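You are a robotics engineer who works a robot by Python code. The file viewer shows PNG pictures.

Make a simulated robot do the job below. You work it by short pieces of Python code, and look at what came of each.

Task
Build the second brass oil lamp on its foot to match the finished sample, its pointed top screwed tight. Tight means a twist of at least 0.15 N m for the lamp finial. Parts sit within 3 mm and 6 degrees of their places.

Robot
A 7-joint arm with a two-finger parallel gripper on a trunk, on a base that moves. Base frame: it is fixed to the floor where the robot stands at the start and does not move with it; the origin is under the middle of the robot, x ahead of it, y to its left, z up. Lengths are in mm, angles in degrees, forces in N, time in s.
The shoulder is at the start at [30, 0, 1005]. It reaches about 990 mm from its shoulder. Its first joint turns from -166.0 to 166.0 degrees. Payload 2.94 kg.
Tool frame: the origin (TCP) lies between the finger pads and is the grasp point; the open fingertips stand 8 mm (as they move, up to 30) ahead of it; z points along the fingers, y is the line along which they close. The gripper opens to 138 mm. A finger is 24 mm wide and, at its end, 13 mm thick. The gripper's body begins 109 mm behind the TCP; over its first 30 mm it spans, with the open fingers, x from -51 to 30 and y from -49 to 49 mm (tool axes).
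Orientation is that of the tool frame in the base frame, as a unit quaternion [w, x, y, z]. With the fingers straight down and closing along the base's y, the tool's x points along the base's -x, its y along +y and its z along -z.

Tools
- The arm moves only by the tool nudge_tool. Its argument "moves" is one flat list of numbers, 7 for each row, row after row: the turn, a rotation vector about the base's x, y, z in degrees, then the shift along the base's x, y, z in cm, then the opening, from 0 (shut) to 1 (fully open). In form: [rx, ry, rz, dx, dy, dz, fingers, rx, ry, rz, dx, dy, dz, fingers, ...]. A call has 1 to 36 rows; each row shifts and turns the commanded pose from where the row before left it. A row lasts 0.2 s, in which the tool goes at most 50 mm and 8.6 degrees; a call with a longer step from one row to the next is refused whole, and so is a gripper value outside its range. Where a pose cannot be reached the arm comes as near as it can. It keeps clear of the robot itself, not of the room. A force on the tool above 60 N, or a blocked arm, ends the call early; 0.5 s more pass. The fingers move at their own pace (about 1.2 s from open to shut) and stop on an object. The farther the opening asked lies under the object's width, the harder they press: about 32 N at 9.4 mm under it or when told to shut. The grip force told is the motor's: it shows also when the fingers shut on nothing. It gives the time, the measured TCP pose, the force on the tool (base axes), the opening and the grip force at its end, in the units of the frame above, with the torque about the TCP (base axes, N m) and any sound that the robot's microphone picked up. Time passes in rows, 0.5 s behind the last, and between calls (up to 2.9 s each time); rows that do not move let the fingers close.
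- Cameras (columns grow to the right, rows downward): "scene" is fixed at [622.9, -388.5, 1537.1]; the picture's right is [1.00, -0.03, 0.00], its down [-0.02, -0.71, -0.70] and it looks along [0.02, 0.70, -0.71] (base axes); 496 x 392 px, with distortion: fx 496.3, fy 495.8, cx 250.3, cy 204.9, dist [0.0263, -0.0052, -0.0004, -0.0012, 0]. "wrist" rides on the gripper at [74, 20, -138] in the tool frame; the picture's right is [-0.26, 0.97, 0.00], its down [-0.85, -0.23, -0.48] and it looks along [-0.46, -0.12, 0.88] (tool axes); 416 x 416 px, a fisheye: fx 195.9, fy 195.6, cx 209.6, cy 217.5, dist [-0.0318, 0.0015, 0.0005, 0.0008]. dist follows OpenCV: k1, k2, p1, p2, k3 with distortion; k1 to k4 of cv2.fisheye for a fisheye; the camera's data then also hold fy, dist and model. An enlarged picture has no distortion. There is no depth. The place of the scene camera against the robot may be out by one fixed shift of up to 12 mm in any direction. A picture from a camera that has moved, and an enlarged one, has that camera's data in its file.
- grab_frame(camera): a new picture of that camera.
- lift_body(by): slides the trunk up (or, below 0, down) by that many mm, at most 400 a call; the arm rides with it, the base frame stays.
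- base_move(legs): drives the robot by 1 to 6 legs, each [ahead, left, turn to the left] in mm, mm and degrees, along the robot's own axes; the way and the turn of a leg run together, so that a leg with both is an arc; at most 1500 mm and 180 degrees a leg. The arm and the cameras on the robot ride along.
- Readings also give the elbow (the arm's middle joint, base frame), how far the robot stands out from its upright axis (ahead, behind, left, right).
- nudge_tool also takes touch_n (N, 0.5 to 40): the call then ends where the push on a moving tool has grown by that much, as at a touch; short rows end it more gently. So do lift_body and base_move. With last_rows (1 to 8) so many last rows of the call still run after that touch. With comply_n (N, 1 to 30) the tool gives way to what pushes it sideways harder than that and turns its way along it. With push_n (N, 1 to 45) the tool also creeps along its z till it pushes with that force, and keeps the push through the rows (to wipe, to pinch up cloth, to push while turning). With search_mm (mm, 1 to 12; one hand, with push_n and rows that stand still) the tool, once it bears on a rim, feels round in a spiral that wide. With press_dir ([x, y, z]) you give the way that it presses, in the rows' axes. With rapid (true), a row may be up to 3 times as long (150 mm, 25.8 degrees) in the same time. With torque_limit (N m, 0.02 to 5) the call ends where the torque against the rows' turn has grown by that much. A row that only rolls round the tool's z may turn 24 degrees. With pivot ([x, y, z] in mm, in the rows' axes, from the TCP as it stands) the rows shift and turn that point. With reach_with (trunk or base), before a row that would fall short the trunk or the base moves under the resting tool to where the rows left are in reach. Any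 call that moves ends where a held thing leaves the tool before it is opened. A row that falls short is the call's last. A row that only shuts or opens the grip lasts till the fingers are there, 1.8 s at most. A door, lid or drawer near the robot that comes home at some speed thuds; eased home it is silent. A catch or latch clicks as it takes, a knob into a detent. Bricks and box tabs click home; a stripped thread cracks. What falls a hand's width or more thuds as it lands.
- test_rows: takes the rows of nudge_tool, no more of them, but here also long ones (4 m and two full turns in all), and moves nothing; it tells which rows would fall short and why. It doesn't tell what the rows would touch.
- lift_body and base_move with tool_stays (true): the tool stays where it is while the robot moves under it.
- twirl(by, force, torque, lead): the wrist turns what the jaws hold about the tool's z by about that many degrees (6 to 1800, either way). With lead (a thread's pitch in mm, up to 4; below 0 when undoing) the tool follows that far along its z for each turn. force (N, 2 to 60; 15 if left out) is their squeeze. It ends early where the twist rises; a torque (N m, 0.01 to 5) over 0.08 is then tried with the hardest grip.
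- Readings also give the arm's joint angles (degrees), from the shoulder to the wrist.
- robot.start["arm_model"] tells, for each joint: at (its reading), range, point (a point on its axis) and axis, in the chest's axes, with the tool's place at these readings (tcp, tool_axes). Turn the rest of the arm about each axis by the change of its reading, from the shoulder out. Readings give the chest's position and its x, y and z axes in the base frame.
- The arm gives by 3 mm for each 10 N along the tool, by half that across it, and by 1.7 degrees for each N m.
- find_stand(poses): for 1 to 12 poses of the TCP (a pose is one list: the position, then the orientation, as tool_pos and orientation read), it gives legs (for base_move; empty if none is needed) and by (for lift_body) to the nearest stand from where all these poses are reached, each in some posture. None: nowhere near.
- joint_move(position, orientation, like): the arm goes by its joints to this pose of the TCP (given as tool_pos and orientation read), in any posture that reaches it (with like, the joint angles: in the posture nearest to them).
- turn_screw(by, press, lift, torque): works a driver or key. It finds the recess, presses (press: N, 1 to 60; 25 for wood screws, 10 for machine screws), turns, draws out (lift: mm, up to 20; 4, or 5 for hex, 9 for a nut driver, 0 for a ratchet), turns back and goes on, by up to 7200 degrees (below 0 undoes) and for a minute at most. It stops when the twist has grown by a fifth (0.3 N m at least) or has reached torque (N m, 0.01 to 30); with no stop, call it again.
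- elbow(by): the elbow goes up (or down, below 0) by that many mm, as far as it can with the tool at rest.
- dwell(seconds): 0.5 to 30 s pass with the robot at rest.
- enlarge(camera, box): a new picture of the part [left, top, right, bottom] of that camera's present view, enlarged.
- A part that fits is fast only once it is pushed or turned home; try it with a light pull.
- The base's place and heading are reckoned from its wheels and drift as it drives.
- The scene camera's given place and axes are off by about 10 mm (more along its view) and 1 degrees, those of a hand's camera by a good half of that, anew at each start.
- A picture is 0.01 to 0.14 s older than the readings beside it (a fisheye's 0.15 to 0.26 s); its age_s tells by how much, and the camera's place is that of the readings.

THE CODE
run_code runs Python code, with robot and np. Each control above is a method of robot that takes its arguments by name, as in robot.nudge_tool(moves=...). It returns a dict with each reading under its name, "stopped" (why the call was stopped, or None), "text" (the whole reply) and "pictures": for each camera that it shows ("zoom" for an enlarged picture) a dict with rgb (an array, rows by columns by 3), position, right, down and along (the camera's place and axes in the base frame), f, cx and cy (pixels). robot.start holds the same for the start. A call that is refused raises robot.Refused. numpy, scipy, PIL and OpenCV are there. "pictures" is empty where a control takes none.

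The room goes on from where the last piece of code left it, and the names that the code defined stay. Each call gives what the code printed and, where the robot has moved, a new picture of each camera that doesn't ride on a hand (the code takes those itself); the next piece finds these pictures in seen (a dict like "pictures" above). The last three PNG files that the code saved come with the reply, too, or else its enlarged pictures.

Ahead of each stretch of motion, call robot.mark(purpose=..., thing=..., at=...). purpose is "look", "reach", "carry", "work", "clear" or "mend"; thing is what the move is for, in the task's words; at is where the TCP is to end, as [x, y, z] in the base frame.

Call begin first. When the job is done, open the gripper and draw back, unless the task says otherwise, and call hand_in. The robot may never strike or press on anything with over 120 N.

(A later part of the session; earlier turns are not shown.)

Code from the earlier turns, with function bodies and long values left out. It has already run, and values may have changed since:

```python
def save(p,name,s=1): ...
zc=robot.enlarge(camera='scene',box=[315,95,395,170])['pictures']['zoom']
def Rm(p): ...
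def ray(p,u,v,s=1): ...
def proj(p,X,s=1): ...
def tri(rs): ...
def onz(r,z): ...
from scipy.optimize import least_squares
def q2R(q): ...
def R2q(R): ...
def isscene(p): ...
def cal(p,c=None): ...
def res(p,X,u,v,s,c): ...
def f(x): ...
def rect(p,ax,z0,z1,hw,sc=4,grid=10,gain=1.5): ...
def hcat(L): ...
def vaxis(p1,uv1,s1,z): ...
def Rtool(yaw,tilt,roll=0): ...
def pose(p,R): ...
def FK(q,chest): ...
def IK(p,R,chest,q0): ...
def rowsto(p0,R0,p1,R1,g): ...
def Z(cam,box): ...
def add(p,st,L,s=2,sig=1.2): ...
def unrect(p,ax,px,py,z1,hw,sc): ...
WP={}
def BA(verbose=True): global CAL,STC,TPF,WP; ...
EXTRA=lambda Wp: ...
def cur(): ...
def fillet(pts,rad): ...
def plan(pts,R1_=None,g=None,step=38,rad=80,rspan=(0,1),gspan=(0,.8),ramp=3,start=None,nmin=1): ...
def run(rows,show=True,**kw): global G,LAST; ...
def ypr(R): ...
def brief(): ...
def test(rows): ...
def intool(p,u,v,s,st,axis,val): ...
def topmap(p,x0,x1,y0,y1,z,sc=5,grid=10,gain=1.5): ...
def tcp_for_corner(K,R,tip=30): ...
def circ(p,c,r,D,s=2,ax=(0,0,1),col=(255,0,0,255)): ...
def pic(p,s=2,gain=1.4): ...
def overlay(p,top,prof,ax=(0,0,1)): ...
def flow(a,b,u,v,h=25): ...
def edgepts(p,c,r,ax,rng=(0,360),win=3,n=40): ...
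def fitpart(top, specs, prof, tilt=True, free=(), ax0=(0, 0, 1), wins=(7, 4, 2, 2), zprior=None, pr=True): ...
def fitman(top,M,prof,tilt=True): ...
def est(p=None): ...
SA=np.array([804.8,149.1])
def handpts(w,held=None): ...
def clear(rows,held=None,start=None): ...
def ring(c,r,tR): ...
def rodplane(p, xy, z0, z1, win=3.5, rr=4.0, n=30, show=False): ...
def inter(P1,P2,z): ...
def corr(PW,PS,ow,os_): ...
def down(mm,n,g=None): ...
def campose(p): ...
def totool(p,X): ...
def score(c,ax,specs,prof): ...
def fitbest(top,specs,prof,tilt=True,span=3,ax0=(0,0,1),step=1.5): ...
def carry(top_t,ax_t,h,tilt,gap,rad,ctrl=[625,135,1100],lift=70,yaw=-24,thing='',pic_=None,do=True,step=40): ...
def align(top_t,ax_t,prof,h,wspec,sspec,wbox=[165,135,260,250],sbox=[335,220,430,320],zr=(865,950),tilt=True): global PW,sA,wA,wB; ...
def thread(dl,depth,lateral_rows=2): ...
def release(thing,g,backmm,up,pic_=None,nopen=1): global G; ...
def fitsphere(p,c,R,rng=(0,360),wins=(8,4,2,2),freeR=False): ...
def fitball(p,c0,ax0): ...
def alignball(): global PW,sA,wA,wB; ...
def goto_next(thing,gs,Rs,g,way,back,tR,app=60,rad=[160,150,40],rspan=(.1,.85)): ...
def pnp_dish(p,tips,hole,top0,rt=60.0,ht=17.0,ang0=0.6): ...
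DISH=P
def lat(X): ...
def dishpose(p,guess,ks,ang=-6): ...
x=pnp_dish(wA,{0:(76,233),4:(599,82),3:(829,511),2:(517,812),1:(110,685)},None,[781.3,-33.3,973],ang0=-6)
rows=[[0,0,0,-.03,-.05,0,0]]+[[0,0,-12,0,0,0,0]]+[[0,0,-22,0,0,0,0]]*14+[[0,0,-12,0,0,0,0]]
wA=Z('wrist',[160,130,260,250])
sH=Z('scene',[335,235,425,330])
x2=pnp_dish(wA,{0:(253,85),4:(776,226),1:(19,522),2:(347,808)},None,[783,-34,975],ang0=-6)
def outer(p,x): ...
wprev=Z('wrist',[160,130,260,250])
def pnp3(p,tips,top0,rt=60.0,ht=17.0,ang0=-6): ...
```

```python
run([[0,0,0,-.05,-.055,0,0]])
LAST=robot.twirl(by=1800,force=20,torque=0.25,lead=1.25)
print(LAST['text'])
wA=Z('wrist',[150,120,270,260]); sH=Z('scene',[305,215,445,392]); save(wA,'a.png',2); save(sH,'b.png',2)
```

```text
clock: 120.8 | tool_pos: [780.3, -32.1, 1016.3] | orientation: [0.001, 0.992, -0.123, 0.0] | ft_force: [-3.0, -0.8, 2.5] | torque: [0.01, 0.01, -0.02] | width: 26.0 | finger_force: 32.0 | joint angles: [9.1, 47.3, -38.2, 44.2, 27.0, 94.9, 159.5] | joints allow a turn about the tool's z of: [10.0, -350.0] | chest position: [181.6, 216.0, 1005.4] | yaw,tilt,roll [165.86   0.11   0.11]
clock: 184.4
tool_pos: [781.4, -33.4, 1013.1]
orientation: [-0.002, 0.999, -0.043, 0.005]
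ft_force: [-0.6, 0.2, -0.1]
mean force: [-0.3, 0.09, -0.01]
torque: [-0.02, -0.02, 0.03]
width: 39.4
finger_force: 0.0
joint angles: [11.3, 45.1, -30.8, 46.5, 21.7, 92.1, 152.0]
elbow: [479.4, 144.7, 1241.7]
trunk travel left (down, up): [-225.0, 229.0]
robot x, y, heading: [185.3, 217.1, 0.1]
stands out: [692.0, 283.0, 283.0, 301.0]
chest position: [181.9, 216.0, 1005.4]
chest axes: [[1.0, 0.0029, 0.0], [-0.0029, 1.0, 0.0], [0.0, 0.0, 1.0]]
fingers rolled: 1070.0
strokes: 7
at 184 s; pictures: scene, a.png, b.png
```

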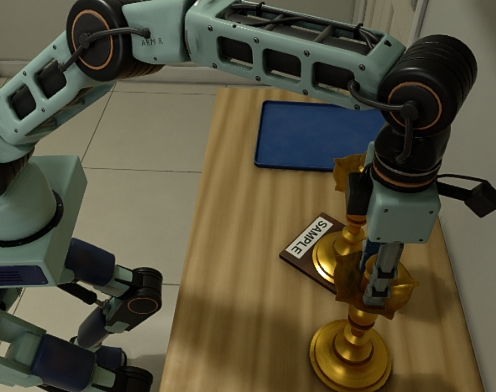

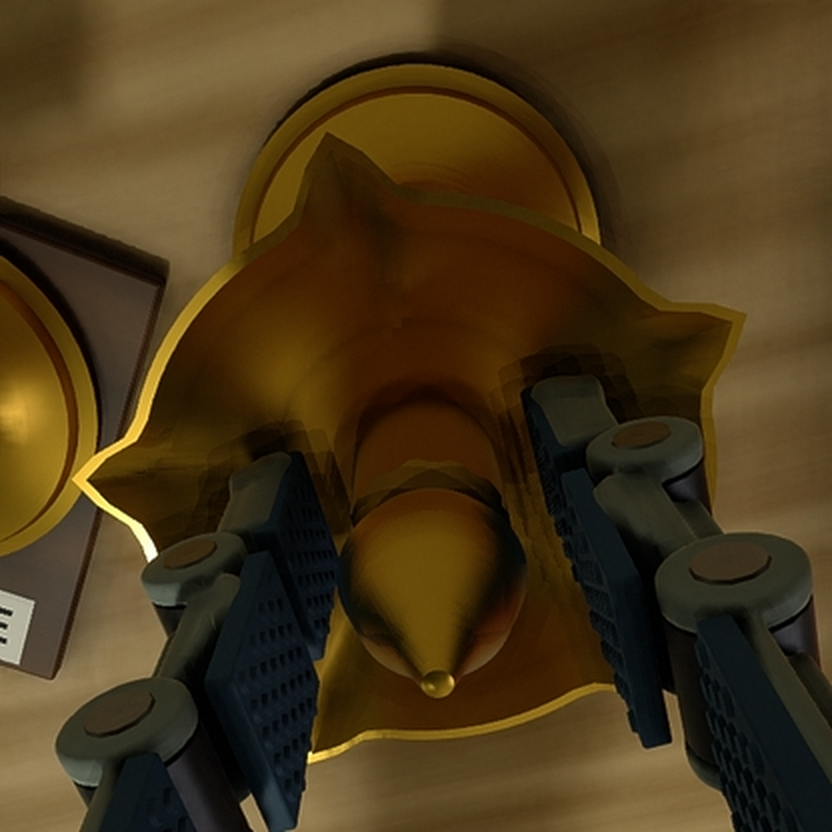

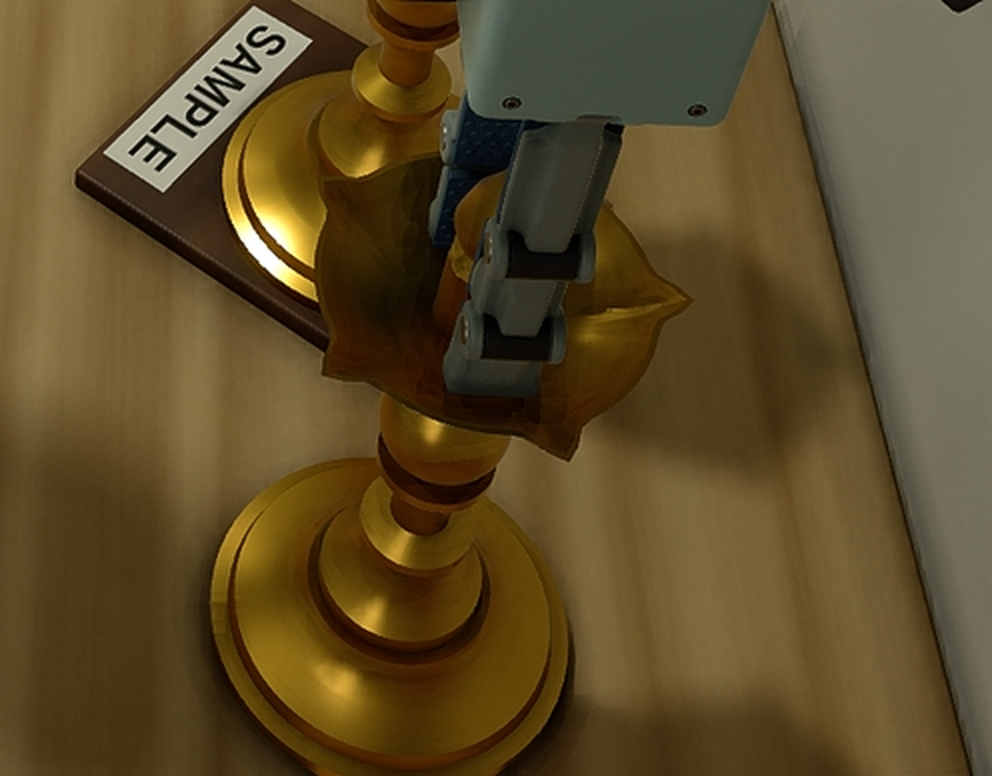

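```python
print({k:v for k,v in LAST.items() if k not in('text','pictures')})
x3=pnp3(wA,{0:(328,131),4:(747,315),1:(72,480)},[783,-34,975])
tp,tR=campose(wA)
def tipz(p,u,xy):
    o,d=ray(cal(p),*u,2); t=np.dot(np.array(xy)-o[:2],d[:2])/np.dot(d[:2],d[:2]); return o+t*d
print('tip in tool',intool(wA,436.5,684,2,(tp,tR),0,0.2), 'before',intool(wprev,445.5,727,2,campose(wprev),0,0.2))
# sample: finial tip above spout tips
print('sample',tipz(zc,(679,531),SA),WP['sd1'][2])
```

```text
{'stopped': None, 'clock': 184.4, 'tool_pos': [781.4, -33.4, 1013.1], 'orientation': [-0.002, 0.999, -0.043, 0.005], 'ft_force': [-0.6, 0.2, -0.1], 'mean force': [-0.3, 0.09, -0.01], 'torque': [-0.02, -0.02, 0.03], 'width': 39.4, 'finger_force': 0.0, 'joint angles': [11.3, 45.1, -30.8, 46.5, 21.7, 92.1, 152.0], 'elbow': [479.4, 144.7, 1241.7], 'trunk travel left (down, up)': [-225.0, 229.0], 'robot x, y, heading': [185.3, 217.1, 0.1], 'stands out': [692.0, 283.0, 283.0, 301.0], 'chest position': [181.9, 216.0, 1005.4], 'chest axes': [[1.0, 0.0029, 0.0], [-0.0029, 1.0, 0.0], [0.0, 0.0, 1.0]], 'fingers rolled': 1070.0, 'strokes': 7}
[782.21 -33.99 976.01  -6.76] 0.9469590535525185 [ 0.51  0.3  37.9 ]
tip in tool [  0.2    0.29 -35.19] before [  0.2    0.8  -35.69]
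sample [ 804.2   149.3  1061.84] 1004.4545716984591
at 184 s; pictures: none, as the robot has not moved
```

```python
LAST=robot.twirl(by=720,force=20,torque=0.25,lead=1.25)
print(LAST['text'])
wA=Z('wrist',[150,120,270,260]); sH=Z('scene',[305,215,445,392]); save(wA,'a.png',2); save(sH,'b.png',2)
```

```text
clock: 203.6
tool_pos: [781.1, -33.4, 1012.8]
orientation: [0.007, -0.026, 1.0, -0.001]
ft_force: [-0.3, -0.2, -0.6]
mean force: [-0.1, 0.07, -0.06]
torque: [-0.02, 0.02, 0.02]
width: 39.4
finger_force: 0.1
joint angles: [24.2, 42.4, 0.9, 47.1, -0.5, 89.8, -26.3]
elbow: [453.8, 107.5, 1249.9]
trunk travel left (down, up): [-225.0, 229.0]
robot x, y, heading: [185.3, 217.1, 0.1]
stands out: [648.0, 283.0, 283.0, 299.0]
chest position: [181.9, 216.0, 1005.4]
chest axes: [[1.0, 0.0029, 0.0], [-0.0029, 1.0, 0.0], [0.0, 0.0, 1.0]]
fingers rolled: 42.0
strokes: 2
stopped: the twist at the wrist rose to the torque asked for
at 204 s; pictures: scene, a.png, b.png
```

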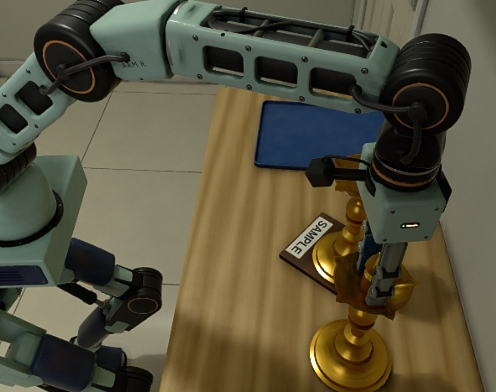

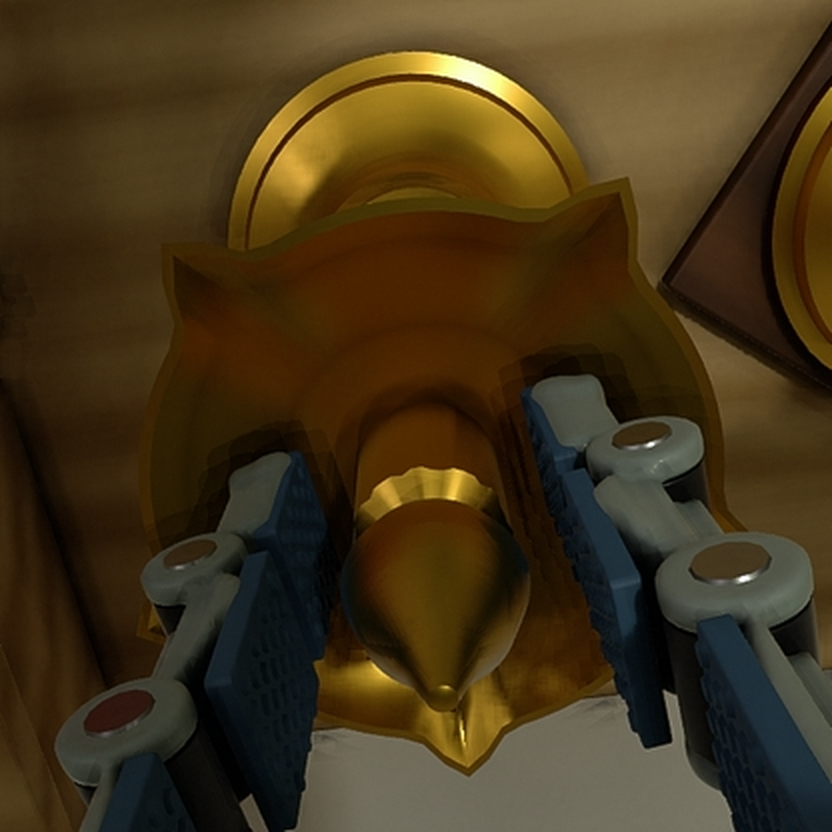

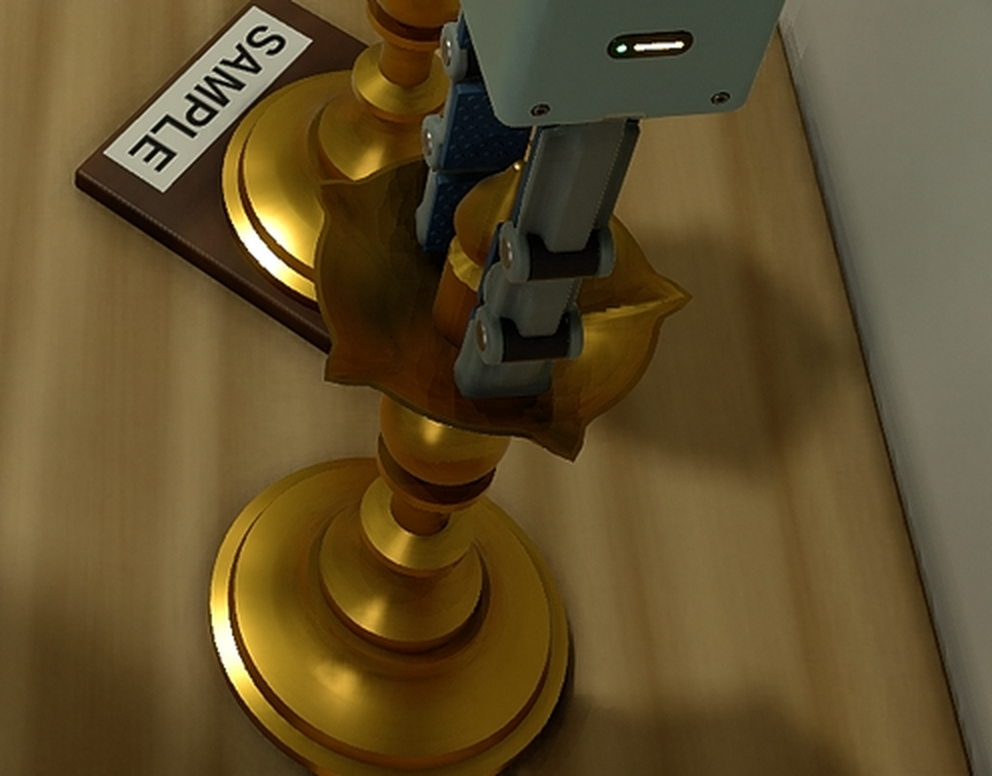

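```python
x4=pnp3(wA,{3:(163,244),2:(629,177),0:(469,775)},[783,-34,975])
tp,tR=campose(wA); print(ypr(tR),ypr(cur()[1]))
print('tip in tool',intool(wA,443,698,2,(tp,tR),2,-35.7))
I,D=pic(wA)
for z,r in((38.4,13),(10.4,13),(-35.7,2)): circ(wA,tp+tR@np.array([0.2,.8,z]),r,D,ax=-tR[:,2],col=(0,255,0,255))
I.save('a.png')
```

```text
[779.92 -32.6  974.47  -5.27] 0.5020108182472427 [-0.17  1.48 38.31]
[ 2.85  0.89 -0.17] [ 2.98  0.81 -0.14]
tip in tool [ -1.71   0.61 -35.7 ]
at 204 s; pictures: a.png
```

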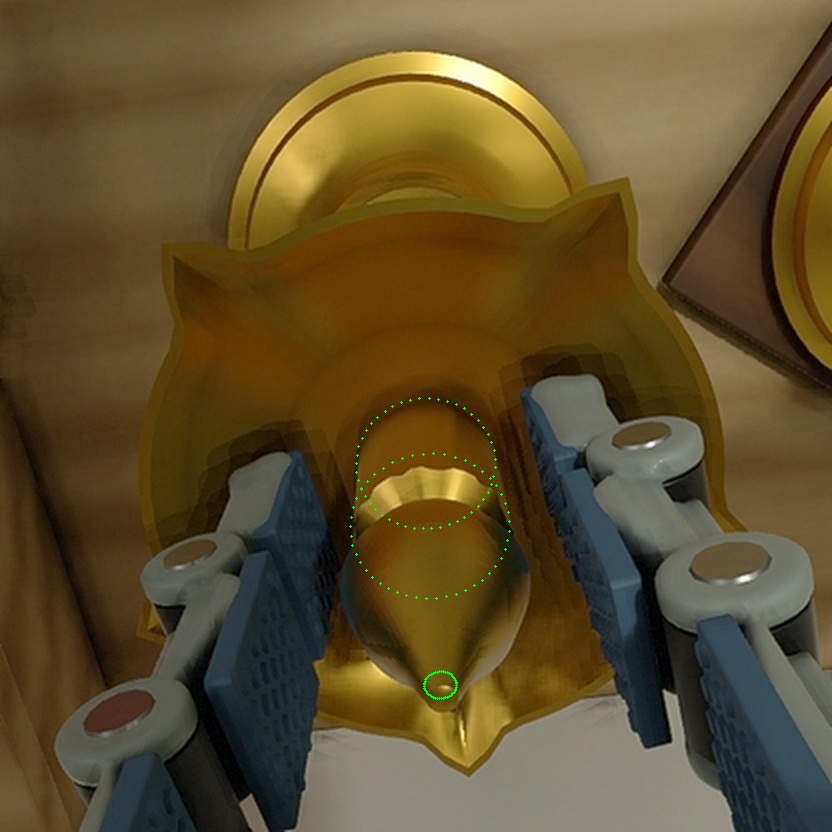

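```python
G=39.4/138
tp,tR=cur(); v=np.degrees(np.cross(tR[:,2],[0,0,-1.]))
run([[v[0],v[1],0,.1,0,0,.24],[0,0,0,0,0,0,0.]])
y0=ypr(cur()[1])[0]; wq0=Z('wrist',[150,120,270,260])
r=run([[0,0,-.8,0,0,0,0]]*24,torque_limit=0.22)
print('turned',ypr(cur()[1])[0]-y0)
wA=Z('wrist',[150,120,270,260]); save(wq0,'a.png',2); save(wA,'b.png',2)
```

```text
clock: 204.2 | tool_pos: [782.4, -33.5, 1013.3] | orientation: [-0.001, -0.025, 1.0, -0.002] | ft_force: [0.4, 0.3, 0.1] | torque: [0.06, 0.03, 0.01] | width: 25.8 | finger_force: 32.0 | joint angles: [24.0, 43.6, 0.8, 45.0, -0.7, 91.5, -26.2] | joints allow a turn about the tool's z of: [210.0, -160.0] | chest position: [182.1, 216.0, 1005.3] | yaw,tilt,roll [ 2.86  0.26 -0.23]
clock: 205.1 | tool_pos: [782.4, -33.5, 1013.2] | orientation: [-0.002, -0.022, 1.0, -0.001] | ft_force: [-0.5, 1.4, -0.4] | torque: [-0.01, -0.01, -0.04] | width: 25.8 | finger_force: 31.8 | joint angles: [24.0, 43.6, 0.7, 44.9, -0.7, 91.5, -25.8] | joints allow a turn about the tool's z of: [210.0, -160.0] | chest position: [182.0, 216.1, 1005.4] | stopped in row 2: the torque grew by the amount asked; the commanded pose is now the measured one | yaw,tilt,roll [ 2.52  0.26 -0.11]
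turned -0.34360071928294644
at 205 s; pictures: scene, a.png, b.png
```

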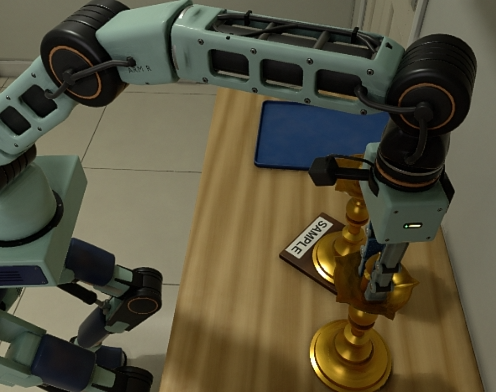

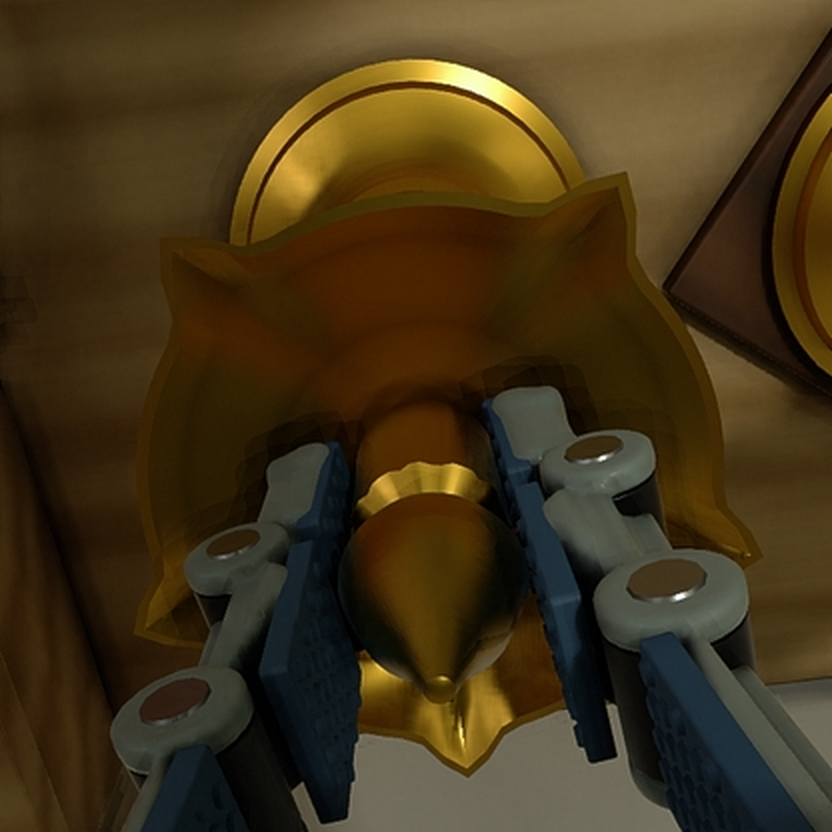

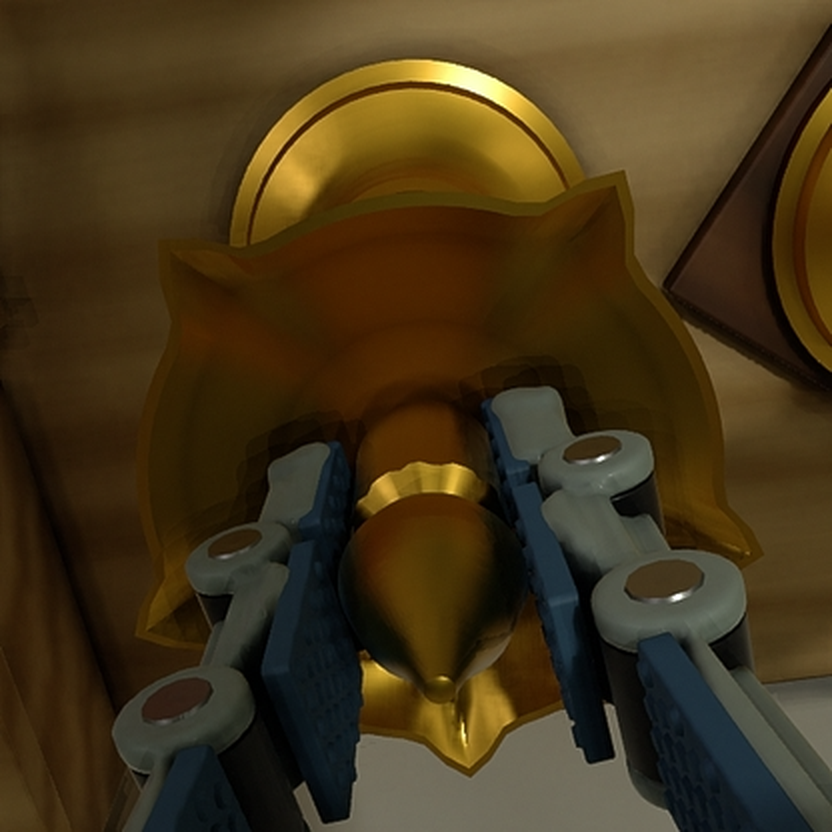

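```python
tp,tR=cur(); end=np.array([630,-10,1105.])
robot.mark(purpose='clear',thing='finished lamp',at=[float(v) for v in end])
rows=[[0,0,0,0,0,0,.36]]; G=.36
rows+=plan([tp+[-5,0,85],end],tR,1.0,step=35,rad=55,gspan=(.25,1),ramp=2)
test(rows); clear(rows)
run(rows)
sF=Z('scene',[295,130,445,392]); sN=Z('scene',[305,235,435,392]); wF=robot.grab_frame(camera='wrist')['pictures']['wrist']
hcat([rect(sF,[804.8,149.1],762,1082,75,3),rect(sN,[781.2,-33.2],750,1070,75,3)]).save('a.png'); save(sF,'b.png',2); save(wF,'c.png',2)
```

```text
10 every row is in reach
clearance to sample 77.9 lowest 983.1
clock: 207.9 | tool_pos: [629.3, -8.4, 1104.4] | orientation: [-0.001, -0.024, 1.0, 0.0] | ft_force: [0.0, 0.4, -0.2] | torque: [0.02, -0.01, 0.02] | width: 137.6 | finger_force: 0.0 | joint angles: [28.3, 14.6, -0.3, 75.8, 0.1, 89.6, -31.2] | joints allow a turn about the tool's z of: [210.0, -140.0] | chest position: [182.0, 216.0, 1005.3] | yaw,tilt,roll [2.75 0.11 0.  ]
at 208 s; pictures: scene, a.png, b.png, c.png
```

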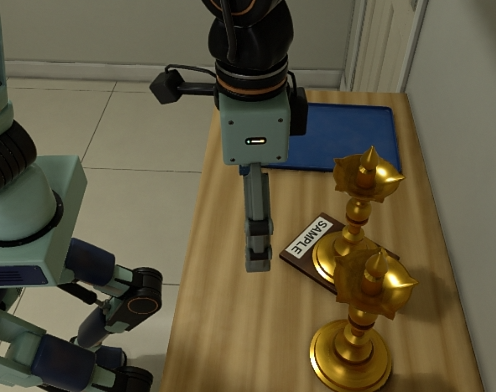

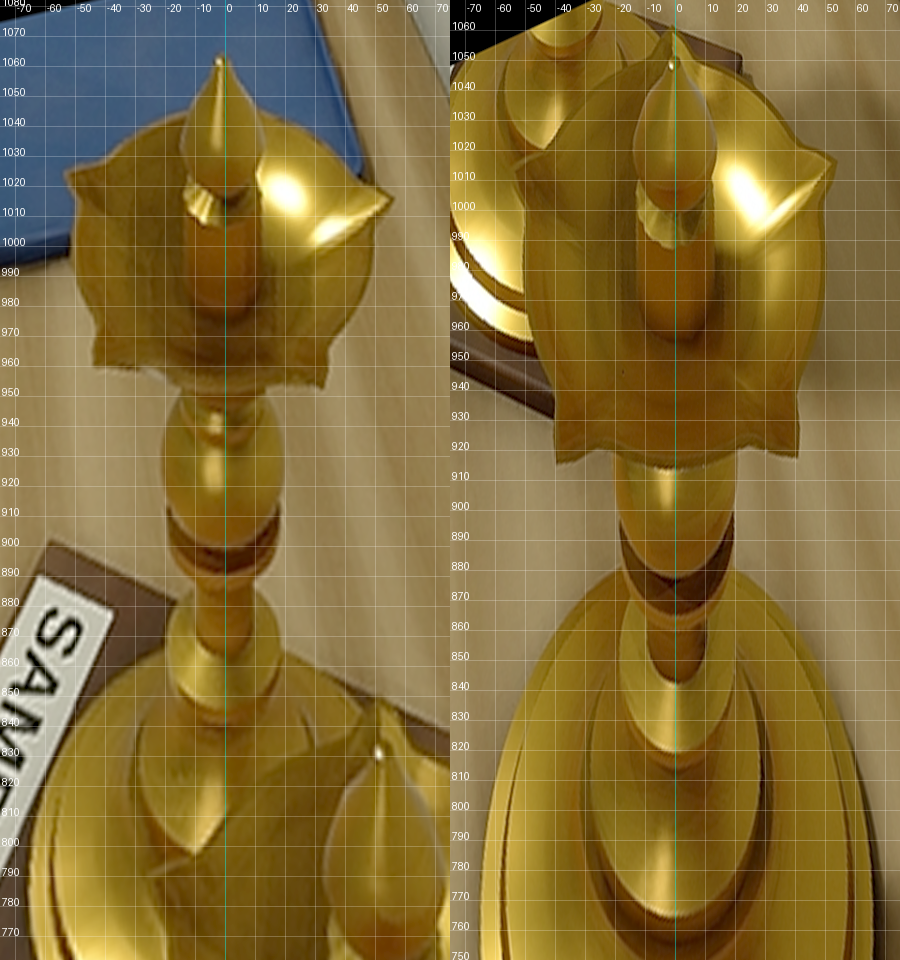

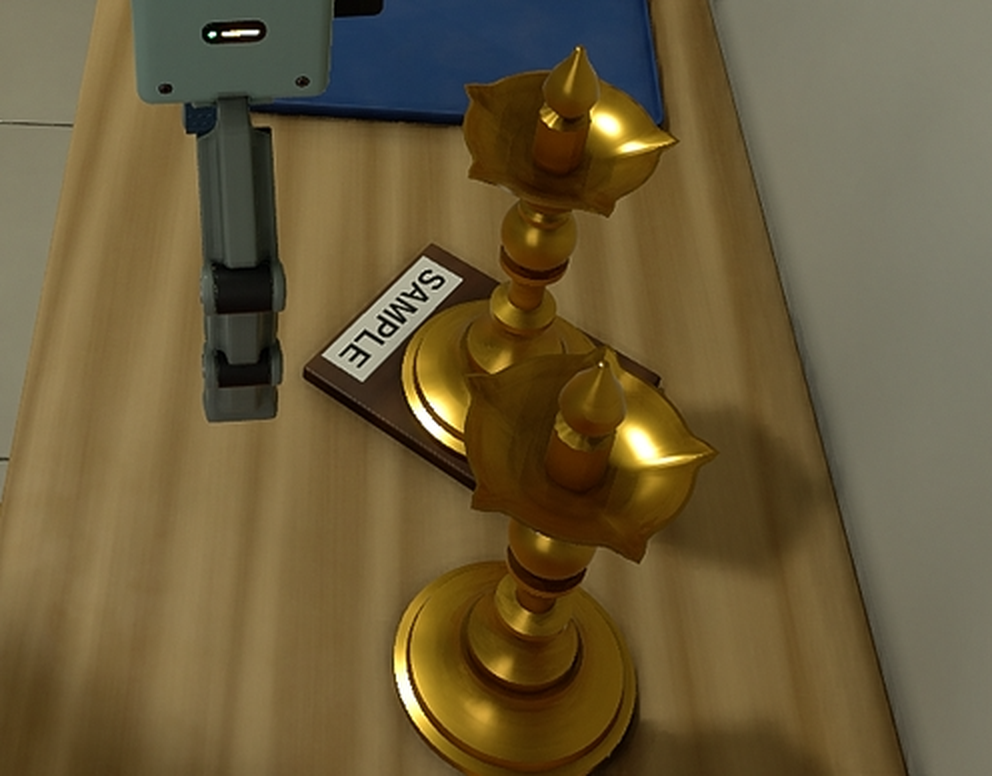

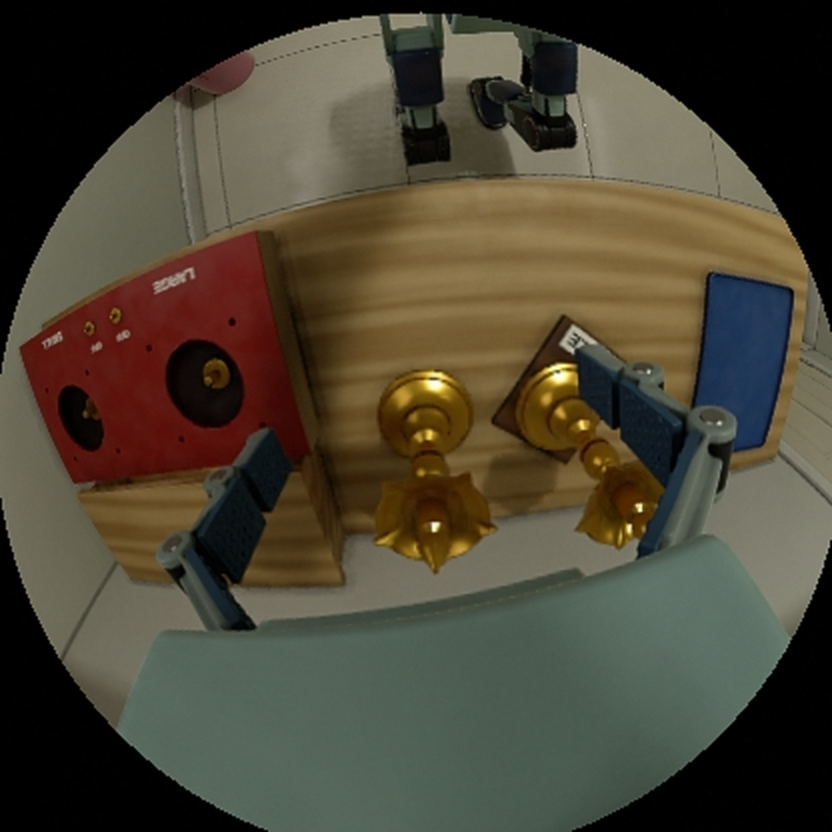

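Request:
hand_in()

```text
Handed in.
```

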